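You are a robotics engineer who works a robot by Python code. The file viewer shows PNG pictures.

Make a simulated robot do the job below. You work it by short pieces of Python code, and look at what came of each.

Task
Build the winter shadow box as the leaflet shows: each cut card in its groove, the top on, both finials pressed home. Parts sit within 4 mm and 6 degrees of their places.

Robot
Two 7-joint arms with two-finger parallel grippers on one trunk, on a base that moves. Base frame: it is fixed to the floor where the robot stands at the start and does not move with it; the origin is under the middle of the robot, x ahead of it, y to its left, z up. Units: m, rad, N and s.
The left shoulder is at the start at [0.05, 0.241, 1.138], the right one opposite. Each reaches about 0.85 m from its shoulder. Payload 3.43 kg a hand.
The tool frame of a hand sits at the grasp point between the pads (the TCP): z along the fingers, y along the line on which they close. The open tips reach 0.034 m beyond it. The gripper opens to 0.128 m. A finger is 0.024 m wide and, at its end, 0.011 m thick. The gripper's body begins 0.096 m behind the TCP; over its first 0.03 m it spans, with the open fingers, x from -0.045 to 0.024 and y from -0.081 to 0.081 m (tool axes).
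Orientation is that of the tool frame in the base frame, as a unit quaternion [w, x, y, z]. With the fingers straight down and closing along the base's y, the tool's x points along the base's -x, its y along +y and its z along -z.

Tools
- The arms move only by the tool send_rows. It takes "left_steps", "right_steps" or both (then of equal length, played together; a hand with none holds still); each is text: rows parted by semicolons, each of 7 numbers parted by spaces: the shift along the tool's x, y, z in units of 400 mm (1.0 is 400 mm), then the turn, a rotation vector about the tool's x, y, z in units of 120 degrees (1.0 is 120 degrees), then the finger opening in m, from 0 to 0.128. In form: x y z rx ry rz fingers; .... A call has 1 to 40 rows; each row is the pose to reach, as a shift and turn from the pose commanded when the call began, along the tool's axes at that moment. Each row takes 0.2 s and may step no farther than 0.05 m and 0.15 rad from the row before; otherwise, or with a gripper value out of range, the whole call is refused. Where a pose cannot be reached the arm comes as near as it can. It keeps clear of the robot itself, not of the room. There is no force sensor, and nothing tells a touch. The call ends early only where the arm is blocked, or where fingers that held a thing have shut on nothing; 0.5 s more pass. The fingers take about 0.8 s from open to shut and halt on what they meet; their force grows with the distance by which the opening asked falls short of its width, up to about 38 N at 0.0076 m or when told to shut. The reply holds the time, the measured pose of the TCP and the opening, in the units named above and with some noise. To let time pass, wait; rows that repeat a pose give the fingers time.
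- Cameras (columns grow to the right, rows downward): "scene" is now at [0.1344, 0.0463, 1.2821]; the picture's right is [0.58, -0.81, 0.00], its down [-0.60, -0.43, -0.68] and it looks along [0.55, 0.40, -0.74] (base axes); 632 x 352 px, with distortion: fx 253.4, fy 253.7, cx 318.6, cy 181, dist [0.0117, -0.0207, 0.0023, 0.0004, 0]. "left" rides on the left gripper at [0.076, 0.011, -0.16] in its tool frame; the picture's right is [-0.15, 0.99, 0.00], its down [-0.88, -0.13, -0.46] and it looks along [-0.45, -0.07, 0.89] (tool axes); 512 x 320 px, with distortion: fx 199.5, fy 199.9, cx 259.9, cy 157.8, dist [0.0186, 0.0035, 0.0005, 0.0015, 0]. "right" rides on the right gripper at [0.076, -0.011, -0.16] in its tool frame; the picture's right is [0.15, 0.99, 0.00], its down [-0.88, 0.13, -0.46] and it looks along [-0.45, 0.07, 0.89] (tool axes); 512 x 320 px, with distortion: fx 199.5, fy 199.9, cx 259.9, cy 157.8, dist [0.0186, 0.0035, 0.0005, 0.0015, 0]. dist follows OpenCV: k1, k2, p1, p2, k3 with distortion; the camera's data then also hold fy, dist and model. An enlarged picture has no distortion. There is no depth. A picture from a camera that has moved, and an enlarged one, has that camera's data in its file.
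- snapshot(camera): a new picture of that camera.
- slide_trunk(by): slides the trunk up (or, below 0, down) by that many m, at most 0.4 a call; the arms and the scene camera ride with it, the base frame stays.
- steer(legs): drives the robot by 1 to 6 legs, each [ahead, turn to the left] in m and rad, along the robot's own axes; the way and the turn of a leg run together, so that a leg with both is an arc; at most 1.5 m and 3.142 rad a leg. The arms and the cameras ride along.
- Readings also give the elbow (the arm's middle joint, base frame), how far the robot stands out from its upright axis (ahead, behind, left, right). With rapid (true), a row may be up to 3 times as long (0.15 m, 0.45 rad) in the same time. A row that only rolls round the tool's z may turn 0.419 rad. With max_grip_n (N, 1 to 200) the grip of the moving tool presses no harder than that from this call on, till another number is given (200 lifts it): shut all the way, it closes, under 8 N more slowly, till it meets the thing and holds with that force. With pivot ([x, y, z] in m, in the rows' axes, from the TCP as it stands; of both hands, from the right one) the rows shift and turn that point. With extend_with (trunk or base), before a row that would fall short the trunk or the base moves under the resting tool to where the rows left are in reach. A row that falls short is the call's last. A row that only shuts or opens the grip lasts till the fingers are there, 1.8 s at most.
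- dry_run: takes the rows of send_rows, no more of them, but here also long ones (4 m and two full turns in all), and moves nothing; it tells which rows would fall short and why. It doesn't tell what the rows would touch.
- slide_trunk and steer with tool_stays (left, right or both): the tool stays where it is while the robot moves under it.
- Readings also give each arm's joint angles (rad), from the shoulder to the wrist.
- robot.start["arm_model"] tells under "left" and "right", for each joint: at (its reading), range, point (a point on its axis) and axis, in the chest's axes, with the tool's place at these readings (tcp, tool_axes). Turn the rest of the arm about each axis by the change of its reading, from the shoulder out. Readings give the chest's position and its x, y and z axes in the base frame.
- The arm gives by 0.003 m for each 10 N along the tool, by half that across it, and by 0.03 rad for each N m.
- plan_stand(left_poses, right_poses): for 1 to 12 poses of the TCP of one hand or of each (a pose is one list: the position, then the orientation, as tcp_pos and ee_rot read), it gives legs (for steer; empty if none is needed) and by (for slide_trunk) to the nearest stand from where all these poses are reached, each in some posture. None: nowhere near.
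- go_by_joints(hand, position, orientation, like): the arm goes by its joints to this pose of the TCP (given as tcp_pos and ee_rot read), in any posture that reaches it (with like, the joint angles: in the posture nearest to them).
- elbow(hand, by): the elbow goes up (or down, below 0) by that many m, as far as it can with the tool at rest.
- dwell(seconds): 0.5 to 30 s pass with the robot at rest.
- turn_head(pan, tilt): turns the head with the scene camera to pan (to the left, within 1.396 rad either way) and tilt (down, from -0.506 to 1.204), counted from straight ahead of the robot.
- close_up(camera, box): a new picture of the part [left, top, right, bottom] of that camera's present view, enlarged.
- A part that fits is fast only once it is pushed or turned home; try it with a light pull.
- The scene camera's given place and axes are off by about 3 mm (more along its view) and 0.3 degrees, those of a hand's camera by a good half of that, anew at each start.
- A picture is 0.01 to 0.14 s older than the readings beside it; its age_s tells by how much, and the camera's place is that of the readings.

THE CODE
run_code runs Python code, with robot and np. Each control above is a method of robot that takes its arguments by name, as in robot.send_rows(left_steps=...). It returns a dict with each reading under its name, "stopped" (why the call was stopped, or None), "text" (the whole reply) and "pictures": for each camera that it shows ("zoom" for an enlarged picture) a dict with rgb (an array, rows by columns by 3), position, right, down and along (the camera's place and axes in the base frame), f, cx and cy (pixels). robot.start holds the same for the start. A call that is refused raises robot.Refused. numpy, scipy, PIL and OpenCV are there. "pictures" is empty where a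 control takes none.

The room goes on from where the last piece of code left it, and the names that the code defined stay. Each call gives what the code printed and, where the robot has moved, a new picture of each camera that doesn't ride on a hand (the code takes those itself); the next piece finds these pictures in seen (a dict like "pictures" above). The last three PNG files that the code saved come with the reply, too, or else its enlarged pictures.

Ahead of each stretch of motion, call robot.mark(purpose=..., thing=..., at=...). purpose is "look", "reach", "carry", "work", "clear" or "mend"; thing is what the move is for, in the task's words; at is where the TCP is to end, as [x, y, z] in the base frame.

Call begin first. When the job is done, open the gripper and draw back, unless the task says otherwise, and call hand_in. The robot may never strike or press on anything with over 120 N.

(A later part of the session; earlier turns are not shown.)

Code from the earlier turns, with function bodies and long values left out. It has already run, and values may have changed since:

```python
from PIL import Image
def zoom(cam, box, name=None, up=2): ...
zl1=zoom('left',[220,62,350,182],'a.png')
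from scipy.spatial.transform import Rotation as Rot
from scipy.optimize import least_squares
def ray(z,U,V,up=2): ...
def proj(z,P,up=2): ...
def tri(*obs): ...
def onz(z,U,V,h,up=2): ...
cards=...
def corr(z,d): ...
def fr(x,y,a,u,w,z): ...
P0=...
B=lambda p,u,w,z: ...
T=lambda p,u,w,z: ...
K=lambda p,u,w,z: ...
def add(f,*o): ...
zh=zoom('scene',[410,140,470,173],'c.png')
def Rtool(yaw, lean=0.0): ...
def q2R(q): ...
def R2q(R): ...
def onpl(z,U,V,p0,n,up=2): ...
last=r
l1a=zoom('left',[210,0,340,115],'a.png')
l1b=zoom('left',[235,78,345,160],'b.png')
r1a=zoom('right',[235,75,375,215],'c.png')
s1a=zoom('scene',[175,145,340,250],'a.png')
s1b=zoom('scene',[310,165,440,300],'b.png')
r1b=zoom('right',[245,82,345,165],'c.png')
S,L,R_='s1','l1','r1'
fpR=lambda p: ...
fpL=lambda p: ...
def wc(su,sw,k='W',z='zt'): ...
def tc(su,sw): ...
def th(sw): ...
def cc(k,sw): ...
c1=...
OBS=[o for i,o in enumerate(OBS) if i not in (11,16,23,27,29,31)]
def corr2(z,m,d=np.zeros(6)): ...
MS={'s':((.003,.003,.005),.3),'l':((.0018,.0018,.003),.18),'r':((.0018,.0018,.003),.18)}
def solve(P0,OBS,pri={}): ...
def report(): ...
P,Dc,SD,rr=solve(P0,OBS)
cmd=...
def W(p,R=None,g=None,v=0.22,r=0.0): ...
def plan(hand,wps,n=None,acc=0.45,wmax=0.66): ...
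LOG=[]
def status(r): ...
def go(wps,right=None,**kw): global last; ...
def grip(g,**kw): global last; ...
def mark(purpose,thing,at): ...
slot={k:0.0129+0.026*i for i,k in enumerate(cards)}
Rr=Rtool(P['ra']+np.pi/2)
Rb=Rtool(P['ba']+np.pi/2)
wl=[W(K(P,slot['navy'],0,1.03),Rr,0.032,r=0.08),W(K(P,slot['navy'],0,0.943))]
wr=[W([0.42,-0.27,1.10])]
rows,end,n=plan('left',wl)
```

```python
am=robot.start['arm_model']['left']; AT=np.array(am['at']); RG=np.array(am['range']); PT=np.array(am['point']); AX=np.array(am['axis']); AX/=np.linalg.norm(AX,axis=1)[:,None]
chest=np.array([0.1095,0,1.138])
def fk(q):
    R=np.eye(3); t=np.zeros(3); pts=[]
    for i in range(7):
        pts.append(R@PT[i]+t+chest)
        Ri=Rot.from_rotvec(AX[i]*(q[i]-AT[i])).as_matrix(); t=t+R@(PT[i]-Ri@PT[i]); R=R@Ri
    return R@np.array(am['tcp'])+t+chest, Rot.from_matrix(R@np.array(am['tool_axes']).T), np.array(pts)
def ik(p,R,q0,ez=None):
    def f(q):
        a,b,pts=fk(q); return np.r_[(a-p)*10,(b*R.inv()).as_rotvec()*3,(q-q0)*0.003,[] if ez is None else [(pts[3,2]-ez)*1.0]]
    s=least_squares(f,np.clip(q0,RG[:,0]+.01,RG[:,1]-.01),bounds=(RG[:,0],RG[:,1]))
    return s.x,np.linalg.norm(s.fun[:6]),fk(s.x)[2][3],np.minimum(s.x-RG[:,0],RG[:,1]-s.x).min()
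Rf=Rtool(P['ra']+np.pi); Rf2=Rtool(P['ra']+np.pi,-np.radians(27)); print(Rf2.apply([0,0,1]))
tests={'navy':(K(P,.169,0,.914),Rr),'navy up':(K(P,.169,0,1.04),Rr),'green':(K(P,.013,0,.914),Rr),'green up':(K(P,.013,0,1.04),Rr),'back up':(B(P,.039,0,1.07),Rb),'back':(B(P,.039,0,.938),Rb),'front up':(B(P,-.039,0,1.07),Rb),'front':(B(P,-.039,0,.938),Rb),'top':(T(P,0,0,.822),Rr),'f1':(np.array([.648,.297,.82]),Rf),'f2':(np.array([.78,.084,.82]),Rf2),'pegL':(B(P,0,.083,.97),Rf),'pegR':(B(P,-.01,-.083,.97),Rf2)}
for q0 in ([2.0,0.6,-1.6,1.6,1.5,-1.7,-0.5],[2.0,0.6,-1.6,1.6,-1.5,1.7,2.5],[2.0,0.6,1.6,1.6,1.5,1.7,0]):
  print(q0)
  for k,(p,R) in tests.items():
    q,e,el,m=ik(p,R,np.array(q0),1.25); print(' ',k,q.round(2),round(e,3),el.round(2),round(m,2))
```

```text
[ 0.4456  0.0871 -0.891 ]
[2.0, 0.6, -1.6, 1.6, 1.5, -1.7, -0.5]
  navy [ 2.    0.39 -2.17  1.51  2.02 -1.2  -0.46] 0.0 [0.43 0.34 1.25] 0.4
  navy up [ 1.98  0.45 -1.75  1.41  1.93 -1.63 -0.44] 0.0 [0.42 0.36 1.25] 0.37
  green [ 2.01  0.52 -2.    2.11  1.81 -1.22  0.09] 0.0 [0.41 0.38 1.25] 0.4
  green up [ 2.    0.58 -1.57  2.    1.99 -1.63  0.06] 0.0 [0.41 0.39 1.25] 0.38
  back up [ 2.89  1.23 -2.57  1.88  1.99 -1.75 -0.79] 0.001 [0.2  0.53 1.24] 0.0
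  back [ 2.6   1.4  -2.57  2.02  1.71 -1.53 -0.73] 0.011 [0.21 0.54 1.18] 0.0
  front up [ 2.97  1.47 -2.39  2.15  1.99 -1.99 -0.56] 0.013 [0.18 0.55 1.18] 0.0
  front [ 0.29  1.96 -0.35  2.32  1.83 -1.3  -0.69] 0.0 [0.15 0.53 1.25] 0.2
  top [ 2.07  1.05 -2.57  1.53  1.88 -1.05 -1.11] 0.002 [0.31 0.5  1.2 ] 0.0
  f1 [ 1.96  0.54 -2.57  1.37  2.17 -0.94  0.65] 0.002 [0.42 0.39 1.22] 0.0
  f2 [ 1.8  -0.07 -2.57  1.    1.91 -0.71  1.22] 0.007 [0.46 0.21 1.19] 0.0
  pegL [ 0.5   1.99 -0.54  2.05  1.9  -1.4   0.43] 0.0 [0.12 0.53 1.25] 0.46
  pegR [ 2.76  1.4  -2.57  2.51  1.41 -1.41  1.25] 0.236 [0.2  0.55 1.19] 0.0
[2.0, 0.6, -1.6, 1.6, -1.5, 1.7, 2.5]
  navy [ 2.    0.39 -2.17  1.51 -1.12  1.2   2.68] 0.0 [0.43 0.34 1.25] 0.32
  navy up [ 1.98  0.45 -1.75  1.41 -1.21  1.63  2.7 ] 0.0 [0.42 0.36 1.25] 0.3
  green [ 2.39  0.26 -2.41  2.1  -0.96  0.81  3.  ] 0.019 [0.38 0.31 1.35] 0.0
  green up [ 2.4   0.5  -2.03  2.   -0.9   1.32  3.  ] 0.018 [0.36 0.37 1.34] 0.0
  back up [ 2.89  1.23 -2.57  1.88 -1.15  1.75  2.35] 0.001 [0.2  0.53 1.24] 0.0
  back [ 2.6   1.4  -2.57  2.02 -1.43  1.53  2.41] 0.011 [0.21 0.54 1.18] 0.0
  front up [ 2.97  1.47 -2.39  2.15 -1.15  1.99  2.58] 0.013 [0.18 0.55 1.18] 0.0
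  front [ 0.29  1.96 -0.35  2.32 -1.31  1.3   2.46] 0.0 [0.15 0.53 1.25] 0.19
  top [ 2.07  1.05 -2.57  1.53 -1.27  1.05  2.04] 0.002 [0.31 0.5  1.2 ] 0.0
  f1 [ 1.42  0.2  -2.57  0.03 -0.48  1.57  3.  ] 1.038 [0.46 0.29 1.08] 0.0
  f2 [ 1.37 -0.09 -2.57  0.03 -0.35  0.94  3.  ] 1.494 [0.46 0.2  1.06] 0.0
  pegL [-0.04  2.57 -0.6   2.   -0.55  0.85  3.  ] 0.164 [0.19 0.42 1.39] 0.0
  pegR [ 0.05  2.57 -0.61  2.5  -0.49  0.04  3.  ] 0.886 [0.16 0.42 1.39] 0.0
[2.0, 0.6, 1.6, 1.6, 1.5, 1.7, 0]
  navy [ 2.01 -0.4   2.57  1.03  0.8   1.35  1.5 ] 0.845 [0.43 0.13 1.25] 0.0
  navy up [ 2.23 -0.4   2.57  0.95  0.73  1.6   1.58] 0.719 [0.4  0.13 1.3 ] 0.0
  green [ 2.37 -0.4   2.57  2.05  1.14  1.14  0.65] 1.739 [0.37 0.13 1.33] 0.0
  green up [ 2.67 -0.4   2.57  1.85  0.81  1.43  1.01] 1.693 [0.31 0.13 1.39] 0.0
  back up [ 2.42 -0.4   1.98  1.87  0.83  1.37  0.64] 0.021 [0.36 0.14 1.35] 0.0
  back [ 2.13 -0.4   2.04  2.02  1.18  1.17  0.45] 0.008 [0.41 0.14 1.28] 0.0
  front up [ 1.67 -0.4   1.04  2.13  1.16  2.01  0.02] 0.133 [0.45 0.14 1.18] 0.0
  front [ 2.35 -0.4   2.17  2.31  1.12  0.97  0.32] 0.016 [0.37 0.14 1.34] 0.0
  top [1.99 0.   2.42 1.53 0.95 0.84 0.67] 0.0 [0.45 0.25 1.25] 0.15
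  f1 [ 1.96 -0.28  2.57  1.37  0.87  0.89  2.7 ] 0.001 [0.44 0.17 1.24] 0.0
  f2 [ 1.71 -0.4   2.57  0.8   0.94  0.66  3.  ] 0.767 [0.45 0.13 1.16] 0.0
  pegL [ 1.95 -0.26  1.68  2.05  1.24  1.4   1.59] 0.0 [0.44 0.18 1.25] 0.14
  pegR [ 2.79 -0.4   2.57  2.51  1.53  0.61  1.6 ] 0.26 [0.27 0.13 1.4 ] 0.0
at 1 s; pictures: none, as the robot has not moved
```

```python
def rod(a,t):
    Kx=np.array([[0,-a[2],a[1]],[a[2],0,-a[0]],[-a[1],a[0],0]]); return np.eye(3)+np.sin(t)*Kx+(1-np.cos(t))*Kx@Kx
TA=np.array(am['tool_axes']).T; TC=np.array(am['tcp'])
def fk0(q):
    R=np.eye(3); t=np.zeros(3); pts=[];axs=[]
    for i in range(7):
        pts.append(R@PT[i]+t); axs.append(R@AX[i]); Ri=rod(AX[i],q[i]-AT[i]); t=t+R@(PT[i]-Ri@PT[i]); R=R@Ri
    return R@TC+t,R@TA,np.array(pts),np.array(axs)
RG2=RG.copy(); RG2[1,1]=1.6
def ikm(p,R,q):
    q=q.copy()
    for it in range(120):
        a,b,pts,axs=fk0(q); e=np.r_[p-a,Rot.from_matrix(R@b.T).as_rotvec()]
        J=np.r_[np.cross(axs,a-pts).T,axs.T]; Jp=J.T@np.linalg.inv(J@J.T+1e-5*np.eye(6))
        g=np.exp(-(q-RG2[:,0])/.15)-np.exp(-(RG2[:,1]-q)/.15); g/=np.abs(g).sum()
        dq=Jp@e+(np.eye(7)-Jp@J)@g*(0.15 if it<110 else 0); q+=dq/max(1,np.abs(dq).max()/.2)
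    return q,np.linalg.norm(e),pts[3],np.minimum(q-RG2[:,0],RG2[:,1]-q).min()
for hd,dz in [(0,0),(0,.06),(.2,0),(.2,.06),(.35,.06)]:
    Rz=Rot.from_rotvec([0,0,hd]); out=[]
    for k,(p,R) in tests.items():
        q,e,el,m=ikm(Rz.inv().apply(p-chest-[0,0,dz]),(Rz.inv()*R).as_matrix(),np.array([1.6,0.6,-1.4,1.8,1.8,-1.5,-0.3]))
        out.append('%s %.2f%s'%(k,m,'!' if e>.002 else ''))
        if (hd,dz) in [(0,.06),(.2,.06)]: print('   ',k,q.round(2),el.round(2))
    print(hd,dz,', '.join(out))
```

```text
0 0 navy 0.61, navy up 0.48, green 0.40, green up 0.51, back up 0.13, back 0.12, front up -0.04, front -0.07, top 0.39, f1 0.67, f2 0.56, pegL -0.14, pegR -0.10
    navy [ 1.64  0.48 -1.83  1.5   1.65 -1.35 -0.37] [0.33 0.37 0.02]
    navy up [ 1.97  0.45 -1.91  1.48  1.94 -1.46 -0.43] [0.32 0.36 0.1 ]
    green [ 1.68  0.56 -1.86  2.1   1.54 -1.33  0.15] [0.32 0.39 0.02]
    green up [ 2.08  0.56 -1.84  2.07  1.95 -1.38  0.04] [0.29 0.39 0.13]
    back up [ 2.23  1.42 -1.93  1.97  1.77 -1.81 -0.72] [0.11 0.54 0.03]
    back [ 1.51  1.48 -1.58  2.03  1.53 -1.5  -0.72] [ 0.1   0.55 -0.  ]
    front up [ 1.72  1.6  -1.3   2.25  1.84 -1.9  -0.58] [0.06 0.55 0.01]
    front [ 1.45  1.67 -1.55  2.32  1.51 -1.49 -0.62] [0.04 0.55 0.  ]
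    top [ 1.35  1.17 -1.71  1.46  1.52 -1.21 -1.07] [ 0.19  0.52 -0.03]
    f1 [ 1.37  0.74 -1.71  1.29  1.5  -1.27  0.76] [ 0.29  0.44 -0.05]
    f2 [ 1.25  0.11 -1.55  0.87  0.9  -1.11  1.12] [ 0.34  0.26 -0.1 ]
    pegL [ 1.57  1.77 -1.54  2.08  1.58 -1.59  0.5 ] [0.01 0.55 0.  ]
    pegR [ 1.46  1.54 -1.55  2.63  1.03 -1.4   1.33] [ 0.08  0.55 -0.  ]
0 0.06 navy 0.66, navy up 0.55, green 0.42, green up 0.44, back up 0.18, back 0.12, front up -0.00, front -0.07, top 0.43, f1 0.74, f2 0.51, pegL -0.17, pegR -0.12
0.2 0 navy 0.56, navy up 0.46, green 0.59, green up 0.57, back up 0.32, back 0.50, front up 0.25, front 0.31, top 0.67, f1 0.66, f2 0.13, pegL 0.24, pegR 0.06
    navy [ 1.61  0.16 -1.8   1.23  1.68 -1.38 -0.53] [0.36 0.27 0.01]
    navy up [ 1.91  0.14 -1.86  1.2   1.97 -1.48 -0.59] [0.34 0.27 0.1 ]
    green [ 1.67  0.31 -1.83  1.91  1.59 -1.32  0.  ] [0.35 0.32 0.03]
    green up [ 2.04  0.32 -1.81  1.89  1.97 -1.37 -0.1 ] [0.32 0.32 0.13]
    back up [ 2.2   1.05 -2.03  1.8   1.88 -1.6  -0.79] [0.19 0.5  0.09]
    back [ 1.77  1.11 -1.89  1.86  1.61 -1.41 -0.75] [0.2  0.51 0.02]
    front up [ 2.32  1.23 -2.05  2.11  1.89 -1.66 -0.65] [0.14 0.53 0.07]
    front [ 1.73  1.3  -1.84  2.17  1.54 -1.46 -0.61] [0.15 0.53 0.01]
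    top [ 1.37  0.81 -1.7   1.23  1.53 -1.26 -1.15] [ 0.27  0.45 -0.05]
    f1 [ 1.38  0.37 -1.71  0.97  1.54 -1.29  0.61] [ 0.34  0.34 -0.06]
    f2 [ 1.27 -0.35 -1.68  0.3   1.13 -0.95  0.82] [ 0.31  0.09 -0.09]
    pegL [ 1.82  1.4  -1.82  1.94  1.61 -1.55  0.53] [0.12 0.54 0.01]
    pegR [ 1.52  1.2  -1.6   2.47  1.05 -1.41  1.31] [ 0.18  0.52 -0.01]
0.2 0.06 navy 0.56, navy up 0.53, green 0.61, green up 0.63, back up 0.40, back 0.49, front up 0.35, front 0.30, top 0.74, f1 0.71, f2 0.05!, pegL 0.20, pegR 0.05
0.35 0.06 navy 0.32, navy up 0.31, green 0.54, green up 0.55, back up 0.47, back 0.62, front up 0.45, front 0.48, top 0.72, f1 0.45, f2 -0.14!, pegL 0.48, pegR 0.18
at 1 s; pictures: none, as the robot has not moved
```

```python
hd=0.15; Rz=Rot.from_rotvec([0,0,hd]); tgt=K(P,slot['navy'],0,0.985)
qn,e,el,m=ikm(Rz.inv().apply(tgt-chest),(Rz.inv()*Rr).as_matrix(),np.array([1.6,0.6,-1.4,1.8,1.8,-1.5,-0.3])); print(qn,e,el,m)
for t in np.linspace(0,1,9):
    a,b,pts,_=fk0(AT+(qn-AT)*t); print((Rz.apply(a)+chest).round(3),b[:,2].round(2),(Rz.apply(pts[3])+chest).round(2))
mark('reach','night-sky cut card',tgt)
r=robot.steer(legs=[[0.0,hd]]); print(r['text']); last=r
cmd['right']=[np.array(r['right_tcp_pos']),q2R(r['right_ee_rot']),0.128]
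rows,end,n=plan('right',[W([0.46,-0.24,1.10])])
print(robot.dry_run(right_steps=rows)['text'])
```

```text
[ 1.9392  0.2188 -1.8819  1.2738  1.9822 -1.4715 -0.5501] 5.187164222873361e-16 [0.3384 0.2898 0.1048] 0.5356556254702283
[0.439 0.415 1.134] [ 0. -0. -1.] [0.15 0.49 1.33]
[0.417 0.486 1.11 ] [ 0.1  -0.21 -0.97] [0.09 0.53 1.27]
[0.419 0.508 1.055] [ 0.15 -0.43 -0.89] [0.08 0.55 1.19]
[0.452 0.476 0.997] [ 0.13 -0.61 -0.78] [0.11 0.56 1.12]
[0.504 0.4   0.961] [ 0.03 -0.72 -0.69] [0.18 0.55 1.07]
[0.55  0.301 0.952] [-0.11 -0.71 -0.69] [0.26 0.52 1.07]
[0.576 0.208 0.957] [-0.22 -0.58 -0.78] [0.33 0.47 1.1 ]
[0.592 0.146 0.965] [-0.19 -0.33 -0.92] [0.39 0.41 1.17]
[0.617 0.129 0.985] [-0.  0. -1.] [0.4  0.34 1.24]
time: 2.8
left_tcp_pos: [0.4396, 0.4143, 1.1334]
left_ee_rot: [0.0, -0.076, 0.997, -0.001]
left_grip_width: 0.1281
left_joint angles: [-0.232, 2.244, 0.532, 1.728, 2.253, -1.662, 0.452]
left_elbow: [0.1461, 0.4891, 1.3291]
right_tcp_pos: [0.4709, 0.09, 1.1033]
right_ee_rot: [0.0, -0.075, 0.997, 0.001]
right_grip_width: 0.1278
right_joint angles: [1.897, 0.084, -1.288, 1.522, -1.244, 1.88, -1.606]
right_elbow: [0.4844, -0.1955, 1.2422]
trunk travel left (down, up): [-0.309, 0.092]
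robot x, y, heading: [0.1063, 0.0032, 0.148]
stands out: [0.433, 0.28, 0.551, 0.307]
chest position: [0.1088, 0.0, 1.1371]
chest axes: [[0.9888, 0.149, 0.0001], [-0.149, 0.9888, -0.0002], [-0.0001, 0.0001, 1.0]]
head pan, tilt: [0.623, 0.827]
every row is in reach
at 3 s; pictures: scene
```

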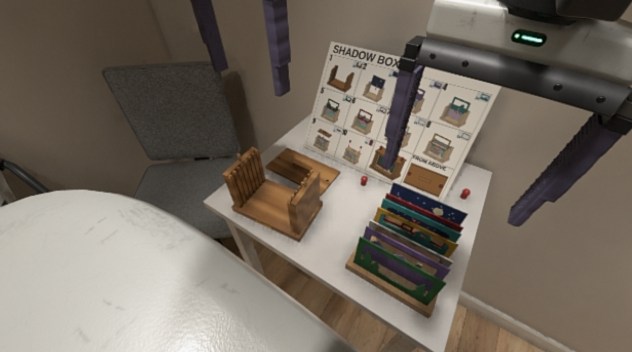

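```python
mark('clear','room over the cut cards',[0.46,-0.24,1.10])
r=robot.send_rows(right_steps=rows); cmd['right']=end; print(r['text'])
tgt=K(P,slot['navy']-0.01,0.03,1.09)
qn,e,el,m=ikm(Rz.inv().apply(tgt-chest),(Rz.inv()*Rr).as_matrix(),qn); print(qn,e,el,m)
for t in np.linspace(0,1,9):
    a,b,pts,_=fk0(AT+(qn-AT)*t); low=min((a+b@np.array(v))[2] for v in [(0,.078,.034),(0,-.078,.034),(.11,0,-.15)])+chest[2]
    print((Rz.apply(a)+chest).round(3),round(low,3),(Rz.apply(pts[3])+chest).round(2))
```

```text
time: 5.0
left_tcp_pos: [0.4395, 0.4143, 1.1335]
left_ee_rot: [-0.001, -0.076, 0.997, -0.001]
left_grip_width: 0.1281
left_joint angles: [-0.232, 2.244, 0.532, 1.726, 2.255, -1.662, 0.452]
left_elbow: [0.1492, 0.4923, 1.3285]
right_tcp_pos: [0.4587, -0.2386, 1.1011]
right_ee_rot: [0.0, -0.075, 0.997, 0.004]
right_grip_width: 0.1278
right_joint angles: [2.08, 1.182, -1.403, 2.128, -1.031, 1.981, -2.061]
right_elbow: [0.3501, -0.4898, 1.2055]
right joints allow a turn about the tool's z of: [5.236, -0.873]
trunk travel left (down, up): [-0.309, 0.092]
robot x, y, heading: [0.1063, 0.0032, 0.148]
stands out: [0.433, 0.28, 0.55, 0.585]
chest position: [0.1089, -0.0001, 1.1368]
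chest axes: [[0.9888, 0.1494, 0.0001], [-0.1494, 0.9888, 0.0001], [-0.0001, -0.0001, 1.0]]
head pan, tilt: [0.623, 0.827]
[ 2.1819  0.2505 -1.9507  1.2284  2.1913 -1.5956 -0.6576] 4.629231650981179e-16 [0.304  0.2999 0.1689] 0.41153520734623306
[0.439 0.415 1.134] 1.1 [0.15 0.49 1.33]
[0.414 0.483 1.119] 1.068 [0.09 0.53 1.27]
[0.414 0.502 1.075] 1.008 [0.08 0.55 1.19]
[0.449 0.469 1.032] 0.956 [0.11 0.56 1.13]
[0.501 0.396 1.012] 0.935 [0.18 0.55 1.09]
[0.544 0.304 1.018] 0.946 [0.26 0.52 1.1 ]
[0.568 0.219 1.036] 0.971 [0.33 0.48 1.14]
[0.582 0.166 1.055] 1.003 [0.37 0.42 1.22]
[0.601 0.157 1.09 ] 1.056 [0.37 0.34 1.31]
at 5 s; pictures: scene
```

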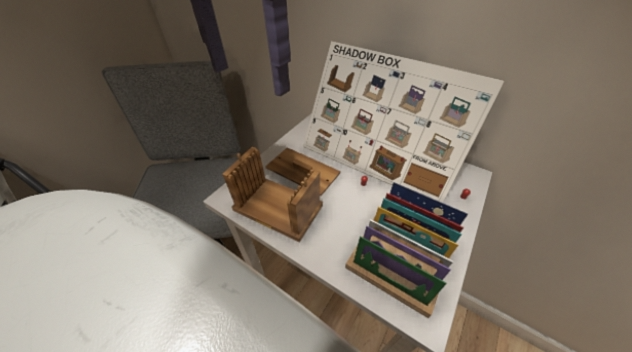

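```python
zoom('scene',[300,35,510,205],'a.png')
tgt=K(P,slot['navy']-0.02,0.04,1.13)
qn,e,el,m=ikm(Rz.inv().apply(tgt-chest),(Rz.inv()*Rr).as_matrix(),qn); print(qn,m)
mark('reach','night-sky cut card',tgt)
r=robot.go_by_joints(hand='left',position=[float(x) for x in tgt],orientation=R2q(Rr),like=[float(x) for x in qn])
cmd['left']=[tgt,Rr,0.128]; status(r); print(r['text'])
def snap(c,name=None):
    z=robot.snapshot(camera=c)['pictures'][c]
    if name: im=Image.fromarray(z['rgb']); im.resize((im.width*2,im.height*2),Image.LANCZOS).save(name)
    return z
snap('left','b.png')
```

```text
[ 2.2724  0.2549 -1.9773  1.203   2.2651 -1.653  -0.6929] 0.35414554000631604
t 10.5 stopped None tcp [0.5887, 0.1644, 1.1292] err mm [-0.8 -0.  -0.8] rot mrad [4.1 1.8 4. ] grip 0.1281 
  q [2.217, 0.272, -1.88, 1.203, 2.185, -1.702, -0.654] elbow [0.3589, 0.3469, 1.3167] chest [0.109, -0.0001, 1.1375] [-0.309, 0.092]
time: 10.5
left_tcp_pos: [0.5887, 0.1644, 1.1292]
left_ee_rot: [-0.002, 0.634, 0.773, 0.001]
left_grip_width: 0.1281
left_joint angles: [2.217, 0.272, -1.88, 1.203, 2.185, -1.702, -0.654]
left_elbow: [0.3589, 0.3469, 1.3167]
right_tcp_pos: [0.461, -0.2392, 1.1009]
right_ee_rot: [0.0, -0.075, 0.997, 0.001]
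right_grip_width: 0.1278
right_joint angles: [2.084, 1.18, -1.41, 2.126, -1.033, 1.979, -2.063]
right_elbow: [0.3499, -0.4908, 1.2053]
trunk travel left (down, up): [-0.309, 0.092]
robot x, y, heading: [0.1063, 0.0032, 0.148]
stands out: [0.581, 0.28, 0.377, 0.584]
chest position: [0.109, -0.0001, 1.1375]
chest axes: [[0.9888, 0.1493, 0.0], [-0.1493, 0.9888, 0.0], [0.0, 0.0, 1.0]]
head pan, tilt: [0.623, 0.827]
at 10 s; pictures: scene, a.png, b.png
```

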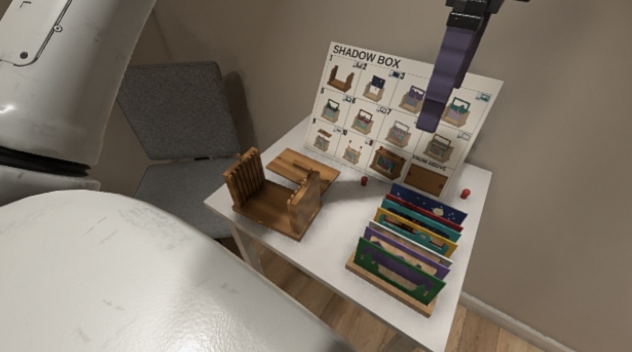

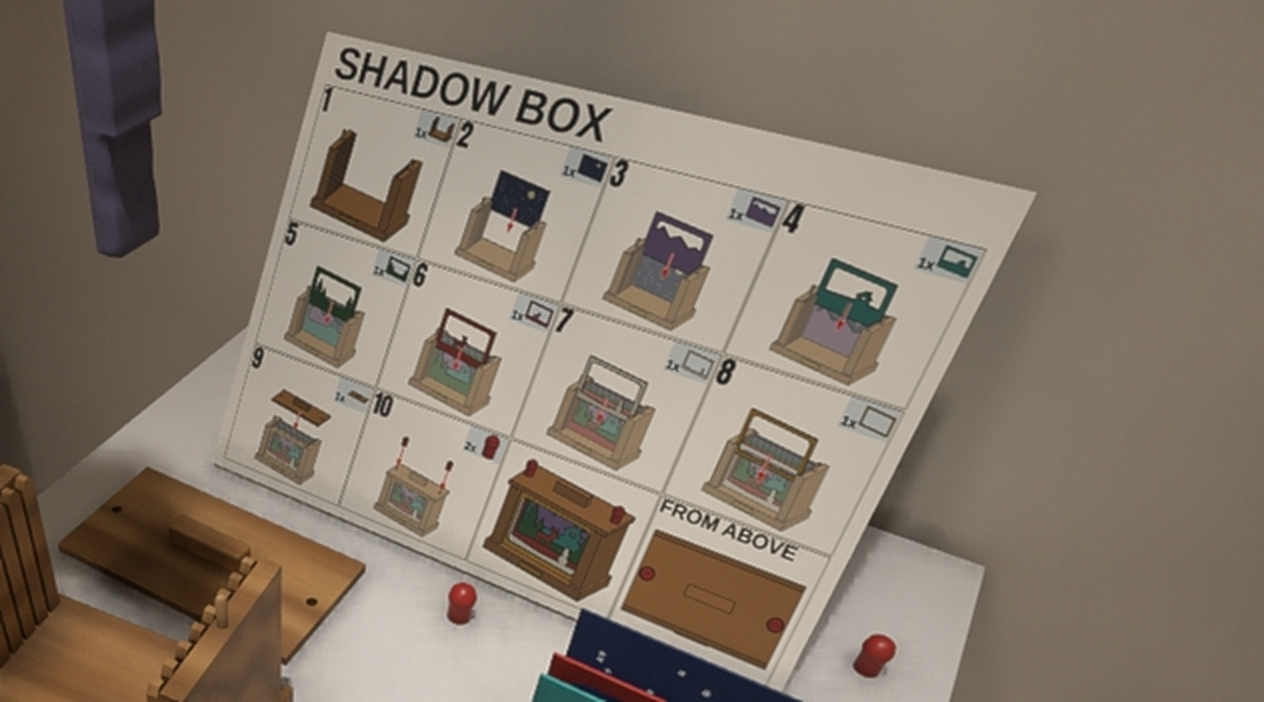

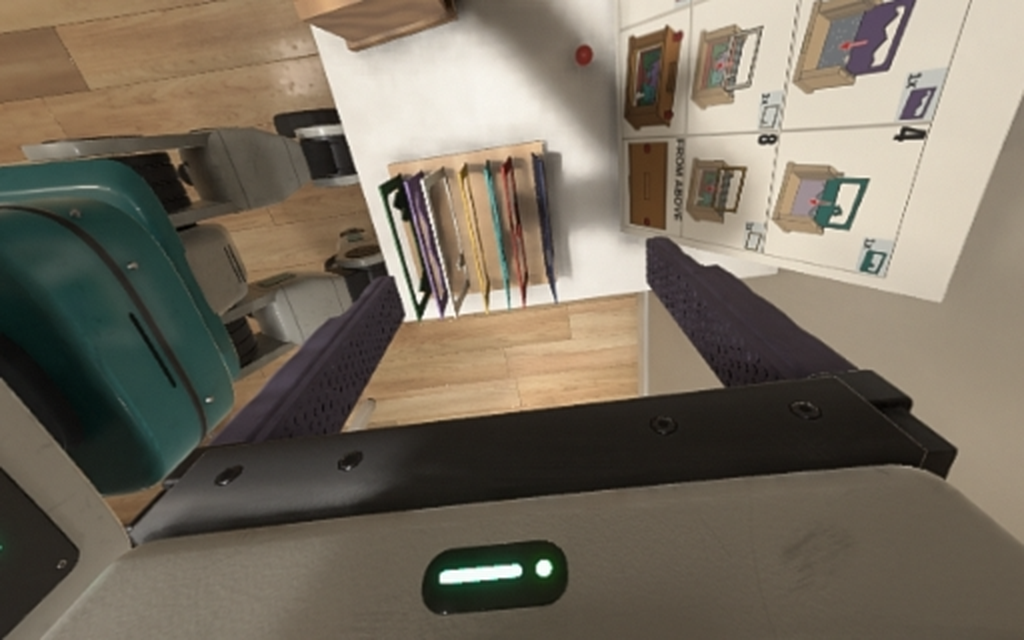

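```python
l2a=zoom('left',[180,68,290,165],'a.png')
l2f=zoom('left',[250,5,335,58])
at=K(P,slot['navy'],0,0.943)
mark('reach','night-sky cut card',K(P,slot['navy'],0,0.913))
go([W(K(P,slot['navy'],0,0.99),Rr,0.03,r=0.04),W(at)],max_grip_n=20)
snap('left','b.png')
l3a=zoom('left',[150,30,330,200],'c.png')
```

```text
t 12.5 stopped None tcp [0.6158, 0.1291, 0.9435] err mm [-1.   0.1  0.5] rot mrad [-0.3  2.8  4. ] grip 0.0819 
  q [1.936, 0.199, -2.009, 1.306, 2.025, -1.342, -0.553] elbow [0.4045, 0.3299, 1.2403] chest [0.109, -0.0001, 1.1369] [-0.309, 0.092]
at 14 s; pictures: scene, a.png, b.png, c.png
```

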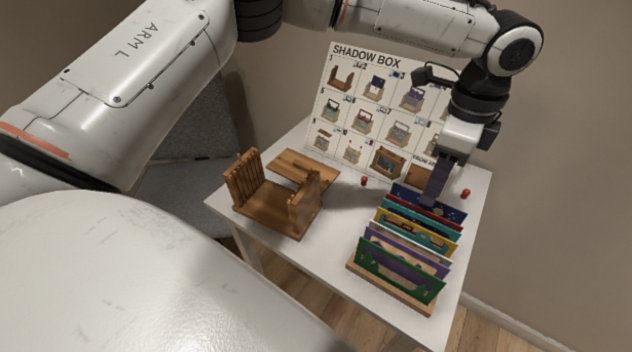

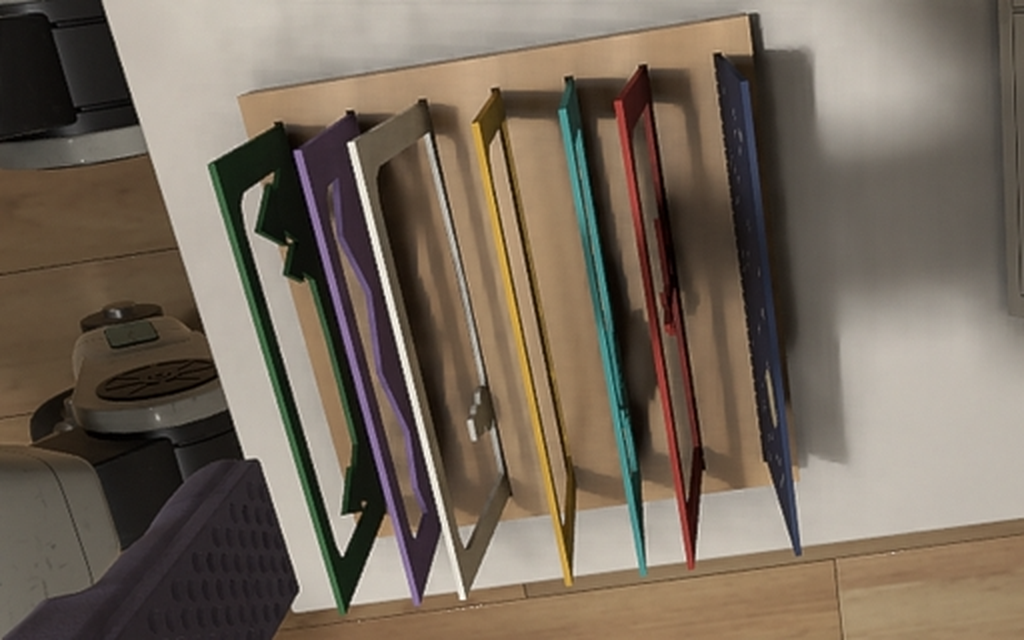

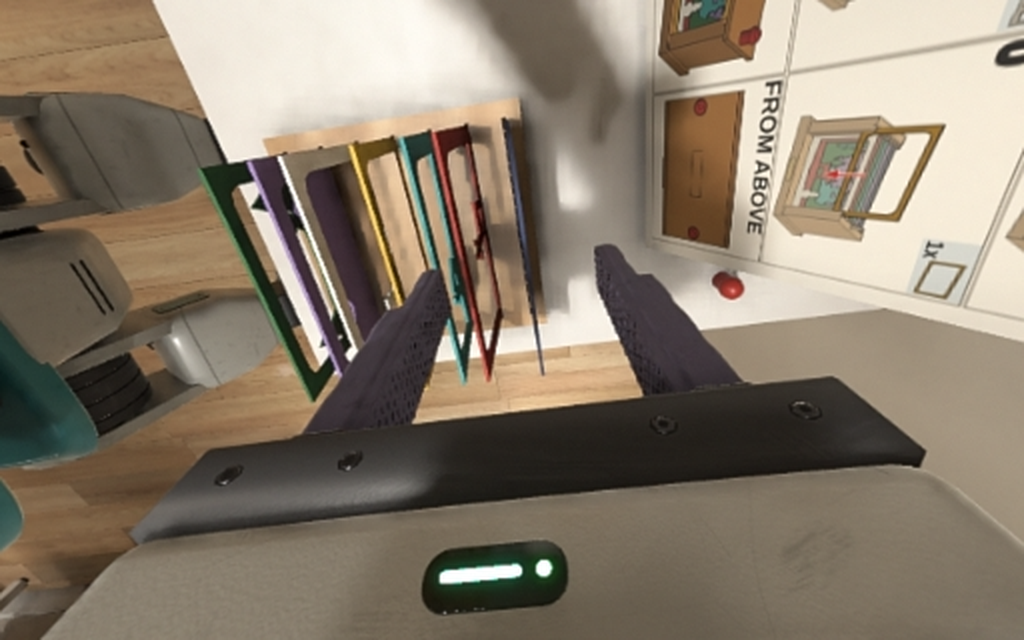

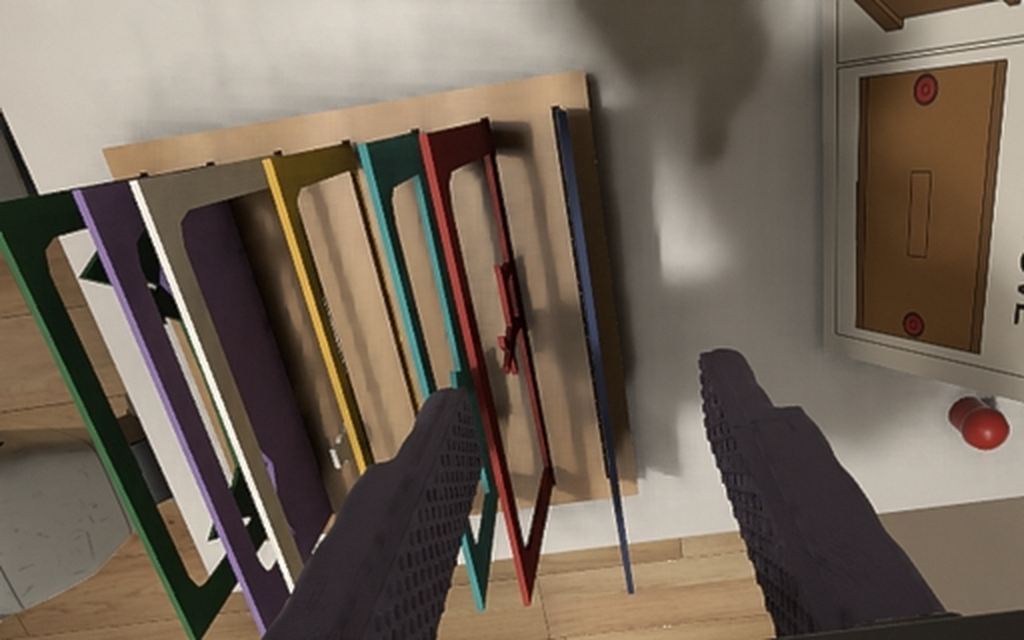

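```python
l3b=zoom('left',[215,105,300,158],'a.png')
l3c=zoom('left',[185,42,270,95],'b.png')
l3d=zoom('left',[90,60,175,113],'c.png')
for z in (l3a,l3b): print(z['position'],z['right'],z['down'],z['along'],z['f'])
print(last['left_tcp_pos'],last['left_ee_rot'])
```

```text
[0.6136 0.2057 1.1034] [ 0.9987  0.0508 -0.002 ] [ 0.0461 -0.889   0.4557] [ 0.0213 -0.4552 -0.8902] 378.3
[0.6136 0.2057 1.1034] [ 0.9987  0.0508 -0.0019] [ 0.0461 -0.8889  0.4557] [ 0.0214 -0.4553 -0.8902] 1202.7
[0.6158, 0.1291, 0.9435] [-0.001, 0.634, 0.773, -0.001]
at 14 s; pictures: a.png, b.png, c.png
```

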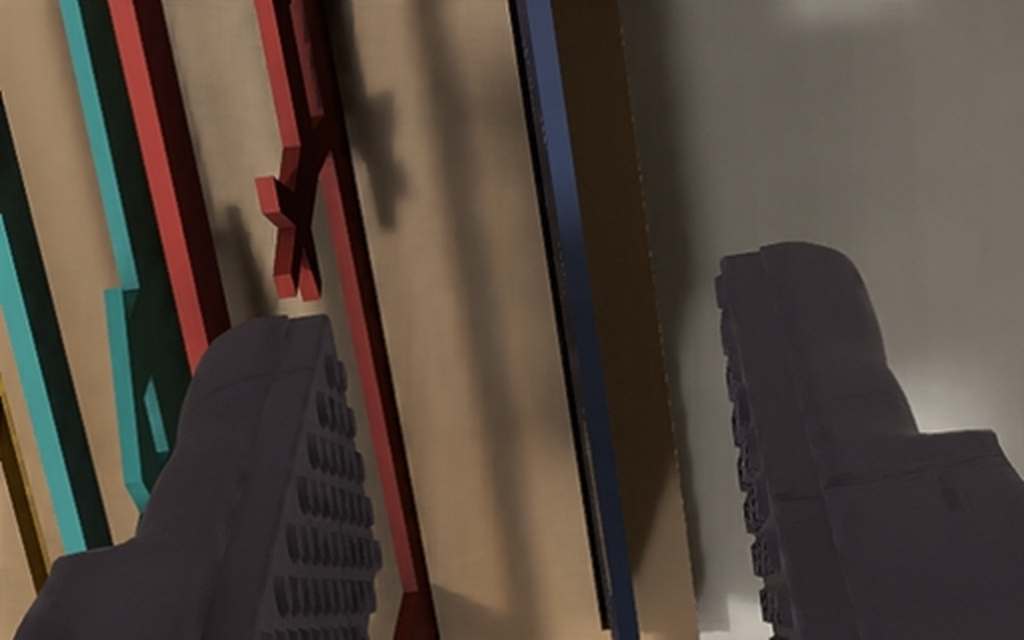

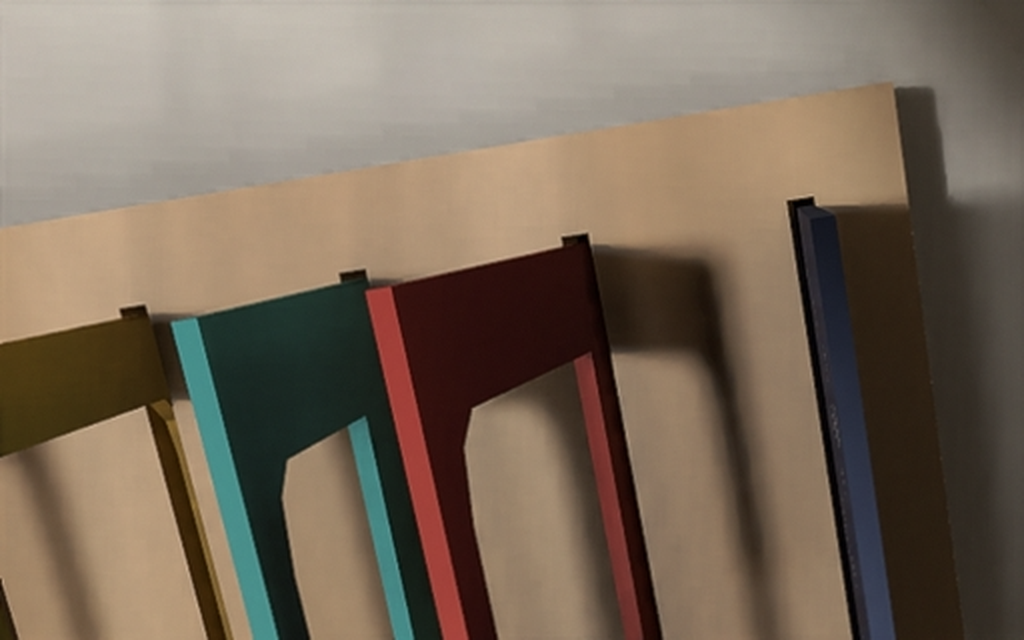

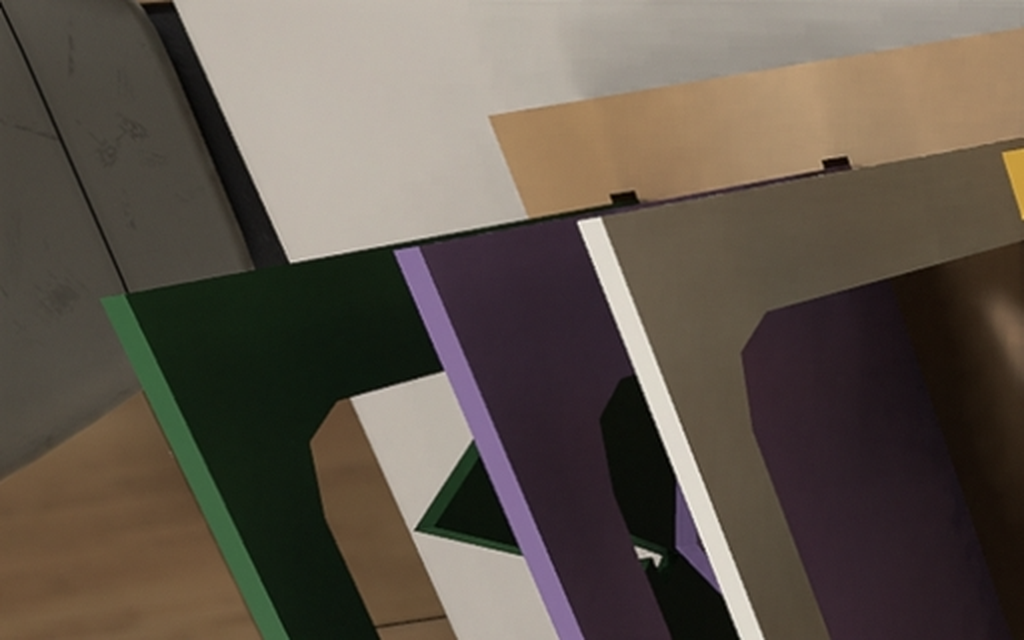

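```python
rt_=np.array([-0.146,0.9893,0]); rt_/=np.linalg.norm(rt_); al=np.array([-0.4527,-0.0668,0.8892]); al-=rt_*(al@rt_); al/=np.linalg.norm(al)
Rl=q2R(last['left_ee_rot']); print(Rl.inv().apply(l3b['position']-last['left_tcp_pos']),Rl.inv().apply(l3b['right']),Rl.inv().apply(l3b['along']))
R0_=q2R(robot.start['left_ee_rot']); print(R0_.inv().apply(zl1['position']-robot.start['left_tcp_pos']))
MNT=dict(position=np.array([0.0759,0.0112,-0.1595]),right=rt_,along=al,down=np.cross(al,rt_))
def tcam0(z): return {**z,**MNT}
t3=tcam0(l3b); print('tips',onz(t3,327,315,0.034),onz(t3,720,259,0.034))
t1=tcam0(l1b); print('open tip',onz(t1,771,323,.034), onz(t1,772,494,.034)); t2=tcam0(l2a); print(onz(t2,259,460,.034),onz(t2,299,590,.034))
c2={'green':((212,164),(344,613)),'purple':((298,150),(417,604)),'white':((351,142),(463,599)),'yellow':((476,123),(569,585)),'teal':((562,110),(642,575)),'red':((618,101),(691,569)),'navy':((744,82),(798,555))}
for k,(a,b) in c2.items(): add(cc(k,1),('l2',l2a,*a)); add(cc(k,-1),('l2',l2a,*b))
for k,(z,a) in {'green':(l3d,(113,297)),'purple':(l3d,(405,250)),'white':(l3d,(588,220)),'teal':(l3c,(184,320.5)),'red':(l3c,(378.5,289)),'navy':(l3c,(821,217))}.items(): add(cc(k,1),('l3',z,*a))
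for k,a in {'teal':(482,610),'red':(528,605),'navy':(631,593)}.items(): add(cc(k,-1),('l3',l3a,*a))
P0.update(s0=.013,sp=.026,sw=.076)
for i,(z,a) in {0:(l3d,(622,192)),1:(l3d,(835,157.5)),3:(l3c,(132,306.5)),4:(l3c,(352,271)),5:(l3c,(574,235)),6:(l3c,(800,199))}.items():
    add(lambda p,i=i:K(p,p['s0']+i*p['sp'],p['sw'],p['rz']),('l3',z,*a))
add(lambda p:K(p,0,p['RW'],p['rz']),('l3',l3d,488,116),('l2',l2a,237,97))
add(lambda p:np.array([p['f2x'],p['f2y'],p['fz']]),('l3',l3a,985,428))
P0.update({k:P[k] for k in P if not k.startswith('w_')})
P,Dc,SD,rr=solve(P0,OBS); report()
t3=corr2(tcam0(l3b),Dc['l']); print('tips',onz(t3,327,315,0.034),onz(t3,720,259,0.034))
```

```text
[ 0.0756  0.0124 -0.1599] [-0.1456  0.9893 -0.0009] [-0.4509 -0.0656  0.8903]
[ 0.0765  0.0114 -0.1586]
tips [ 0.0103 -0.0168  0.034 ] [0.0104 0.0167 0.034 ]
open tip [0.0106 0.0646 0.034 ] [-0.013   0.0647  0.034 ]
[ 0.01   -0.0647  0.034 ] [-0.0131 -0.0648  0.034 ]
bx 0.4343 0.0008 | by 0.3967 0.0011 | ba 0.2959 0.002 | zt 0.9062 0.002 | zb 0.7996 0.0023 | z0 0.7814 0.0023 | D 0.0502 0.0002 | W 0.0897 0.0003 | Wi 0.0777 0.0003 | pw 0.0829 0.0003 | pz 0.926 0.002 | BD 0.0572 0.0003 | BW 0.0945 0.0004 | tx 0.569 0.0011 | ty 0.4521 0.0013 | ta 0.1902 0.0022 | tz 0.7867 0.0024 | TD 0.0503 0.0002 | TW 0.0949 0.0004 | rx 0.4503 0.0007 | ry 0.0962 0.0007 | ra 0.1923 0.002 | rz 0.7996 0.0023 | RW 0.0859 0.0003 | cw 0.0748 0.0003 | cz 0.8908 0.002 | gb 0.0119 0.0003 | f1x 0.6483 0.0013 | f1y 0.2971 0.001 | fz 0.7983 0.0024 | Wr 0.0703 0.0003 | pit 0.0129 0.0001 | rt 0.0022 0.0001 | u_green 0.0172 0.0002 | w_green 0.0001 0.0001 | u_purple 0.0431 0.0002 | w_purple 0.0001 0.0001 | u_white 0.059 0.0003 | w_white 0.0 0.0001 | u_yellow 0.0956 0.0004 | w_yellow 0.0001 0.0002 | u_teal 0.121 0.0005 | w_teal 0.0001 0.0001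 | u_red 0.1372 0.0005 | w_red 0.0001 0.0001 | u_navy 0.1733 0.0006 | w_navy 0.0001 0.0002 | f2x 0.7919 0.0017 | f2y 0.0855 0.001 | s0 0.0121 0.0002 | sp 0.026 0.0001 | sw 0.0759 0.0003 | 
{'s': array([ 0.0025,  0.0008, -0.0068,  0.0071, -0.0015,  0.0011]), 'l': array([-0.0003, -0.0008, -0.0008,  0.0011, -0.0002,  0.0012]), 'r': array([ 0.0005, -0.0008, -0.0001, -0.0008,  0.0018, -0.0012]), 'l0': array([ 0.0002,  0.0002, -0.    , -0.0002,  0.0001,  0.0002]), 'l1': array([-0.0001, -0.0004, -0.0004,  0.0003,  0.0003,  0.0001]), 'l2': array([ 0.0005, -0.0001,  0.0005, -0.    , -0.    ,  0.0007]), 'l3': array([-0.0005,  0.0004, -0.0001, -0.0002,  0.    , -0.001 ]), 'r0': array([-0.0002,  0.0006, -0.0008,  0.0001,  0.0006, -0.0001]), 'r1': array([ 0.    , -0.0005,  0.0007, -0.    , -0.0007,  0.0002]), 's0': array([ 0.0001, -0.0001,  0.0002, -0.0002,  0.    ,  0.0003]), 's1': array([-0.0001, -0.0002, -0.0001,  0.0003, -0.0001, -0.0003])}
0.8465895937474756
[]
tips [ 0.0116 -0.017   0.034 ] [0.0116 0.0165 0.034 ]
at 14 s; pictures: none, as the robot has not moved
```

```python
slot={k:P['s0']+P['sp']*i for i,k in enumerate(cards)}
Rr=Rtool(P['ra']+np.pi/2-0.002); Rb=Rtool(P['ba']+np.pi/2-0.002)
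def tcam(z): return corr2(tcam0(z),Dc['l'])
def wcam(z,c): return corr2(z,Dc[c])
ZG=0.9145
at=K(P,slot['navy'],0,ZG); mark('reach','night-sky cut card',at)
go([W(at+[0,0,.015],Rr,0.02,v=0.06),W(at,v=0.06)])
grip(0.0)
za=zoom('left',[215,42,300,95],'a.png')
zb=zoom('left',[215,105,300,158],'b.png')
zc=zoom('scene',[380,165,485,235],'c.png')
```

```text
t 15.7 stopped None tcp [0.6146, 0.1276, 0.9159] err mm [-0.7 -0.7  1.4] rot mrad [-0.3  2.8  6.6] grip 0.0209 
  q [1.887, 0.199, -2.021, 1.318, 1.983, -1.299, -0.534] elbow [0.4099, 0.3345, 1.2257] chest [0.109, -0.0001, 1.137] [-0.309, 0.092]
t 16.9 stopped None tcp [0.6145, 0.1277, 0.9158] err mm [-0.8 -0.6  1.3] rot mrad [-1.8  4.1 -3.3] grip 0.0008 
  q [1.885, 0.199, -2.019, 1.318, 1.981, -1.299, -0.543] elbow [0.4074, 0.3317, 1.2249] chest [0.1089, -0.0001, 1.137] [-0.309, 0.092]
at 17 s; pictures: scene, a.png, b.png, c.png
```

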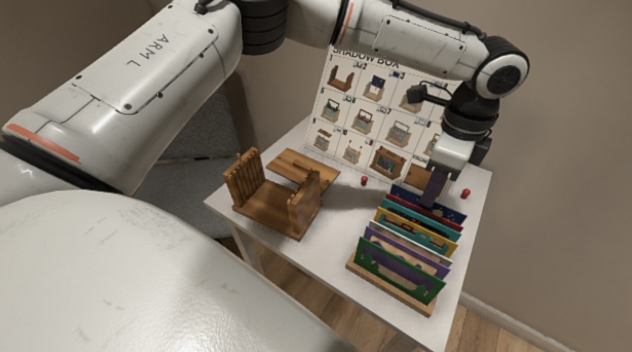

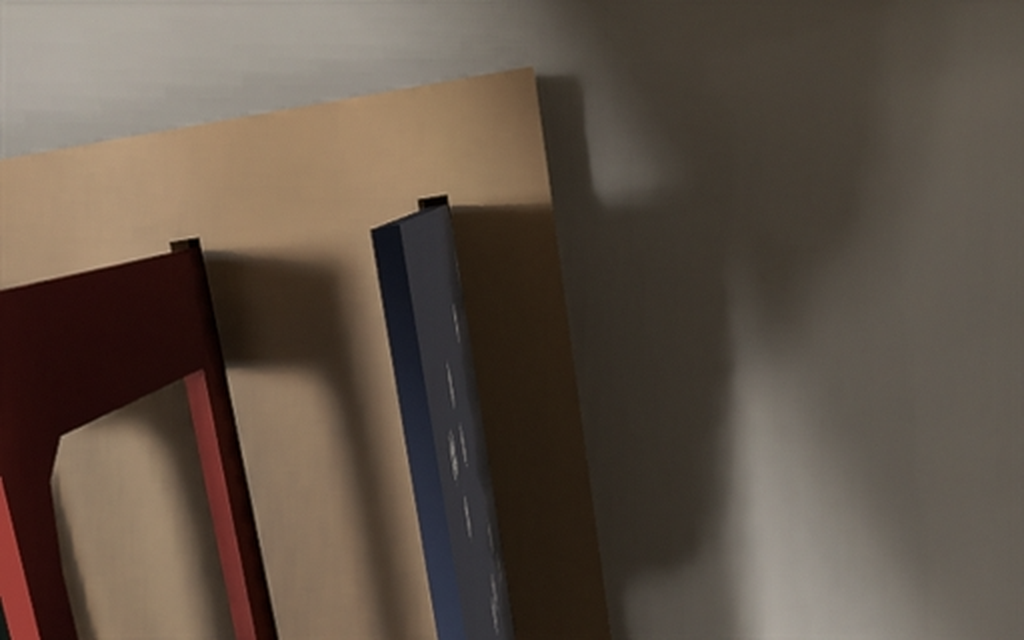

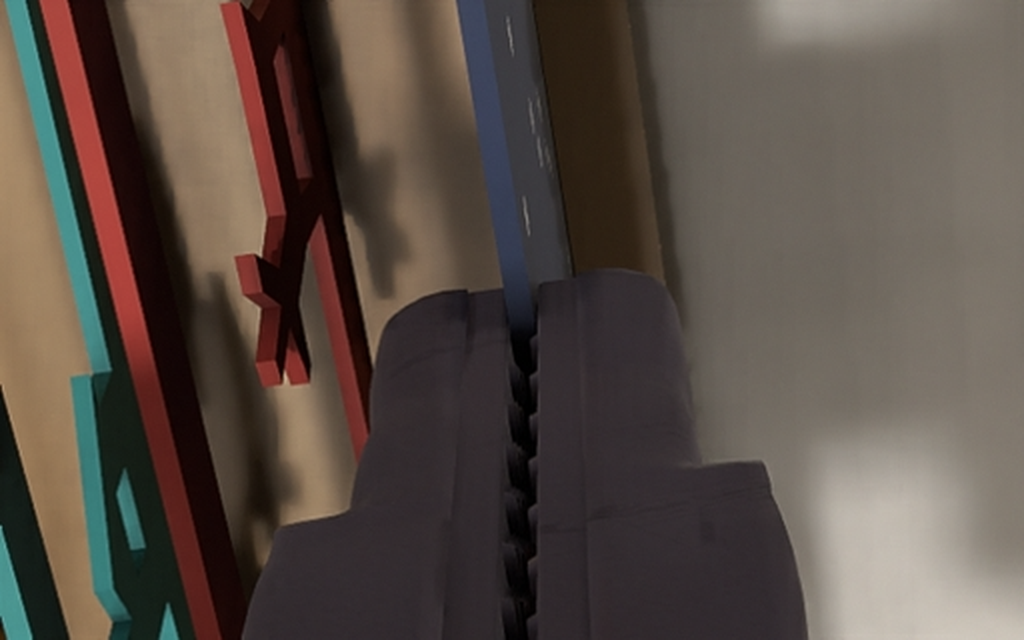

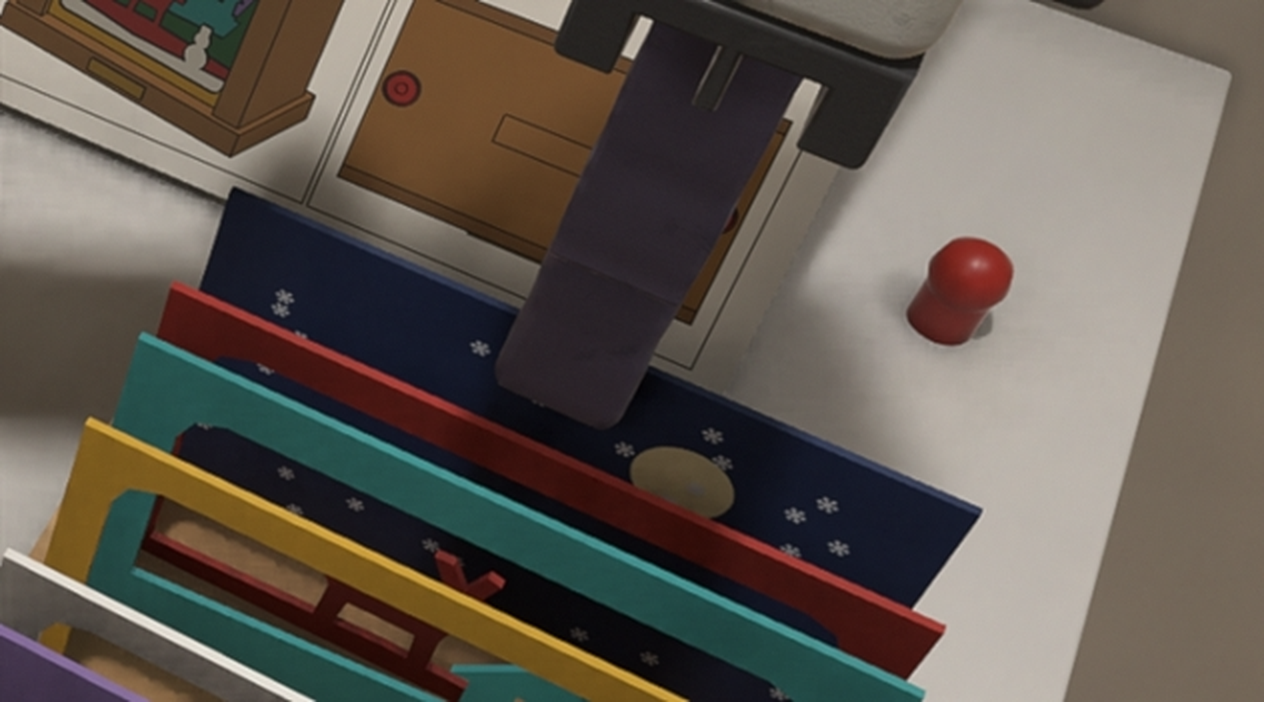

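```python
print('card top corner in tool',onz(tcam(za),385,226,0.025))
groove={k:(3-i)*0.01295 for i,k in enumerate(['navy','purple','teal','green','red','white','yellow'])}
def carry_wps(k,hover=1.047,off=(0,0)):
    p=cmd['left'][0]; b=B(P,groove[k]+off[0],off[1],hover)
    return [W(p+[0,0,.02],v=0.06),W([p[0],p[1],1.075],r=0.04),W([b[0],b[1],1.075],Rb,r=0.025),W(b,v=0.08)]
w=carry_wps('navy')
d=robot.dry_run(left_steps=plan('left',w+[W(B(P,groove['navy'],0,.93))])[0])['text']; print(d)
assert 'every row' in d
mark('carry','night-sky cut card',B(P,groove['navy'],0,.932))
go(w)
snap('left','c.png')
za=zoom('left',[195,35,280,88],'a.png')
zs=zoom('scene',[205,85,345,215],'b.png')
```

```text
card top corner in tool [ 0.0742 -0.0003  0.025 ]
every row is in reach
t 20.2 stopped None tcp [0.4727, 0.4084, 1.046] err mm [ 1.2  0.3 -1. ] rot mrad [-1.6  1.2 -2.9] grip 0.0008 
  q [2.33, 1.105, -2.063, 1.796, 1.929, -1.698, -0.796] elbow [0.1997, 0.5297, 1.2371] chest [0.109, -0.0001, 1.1372] [-0.309, 0.092]
at 20 s; pictures: scene, c.png, a.png, b.png
```

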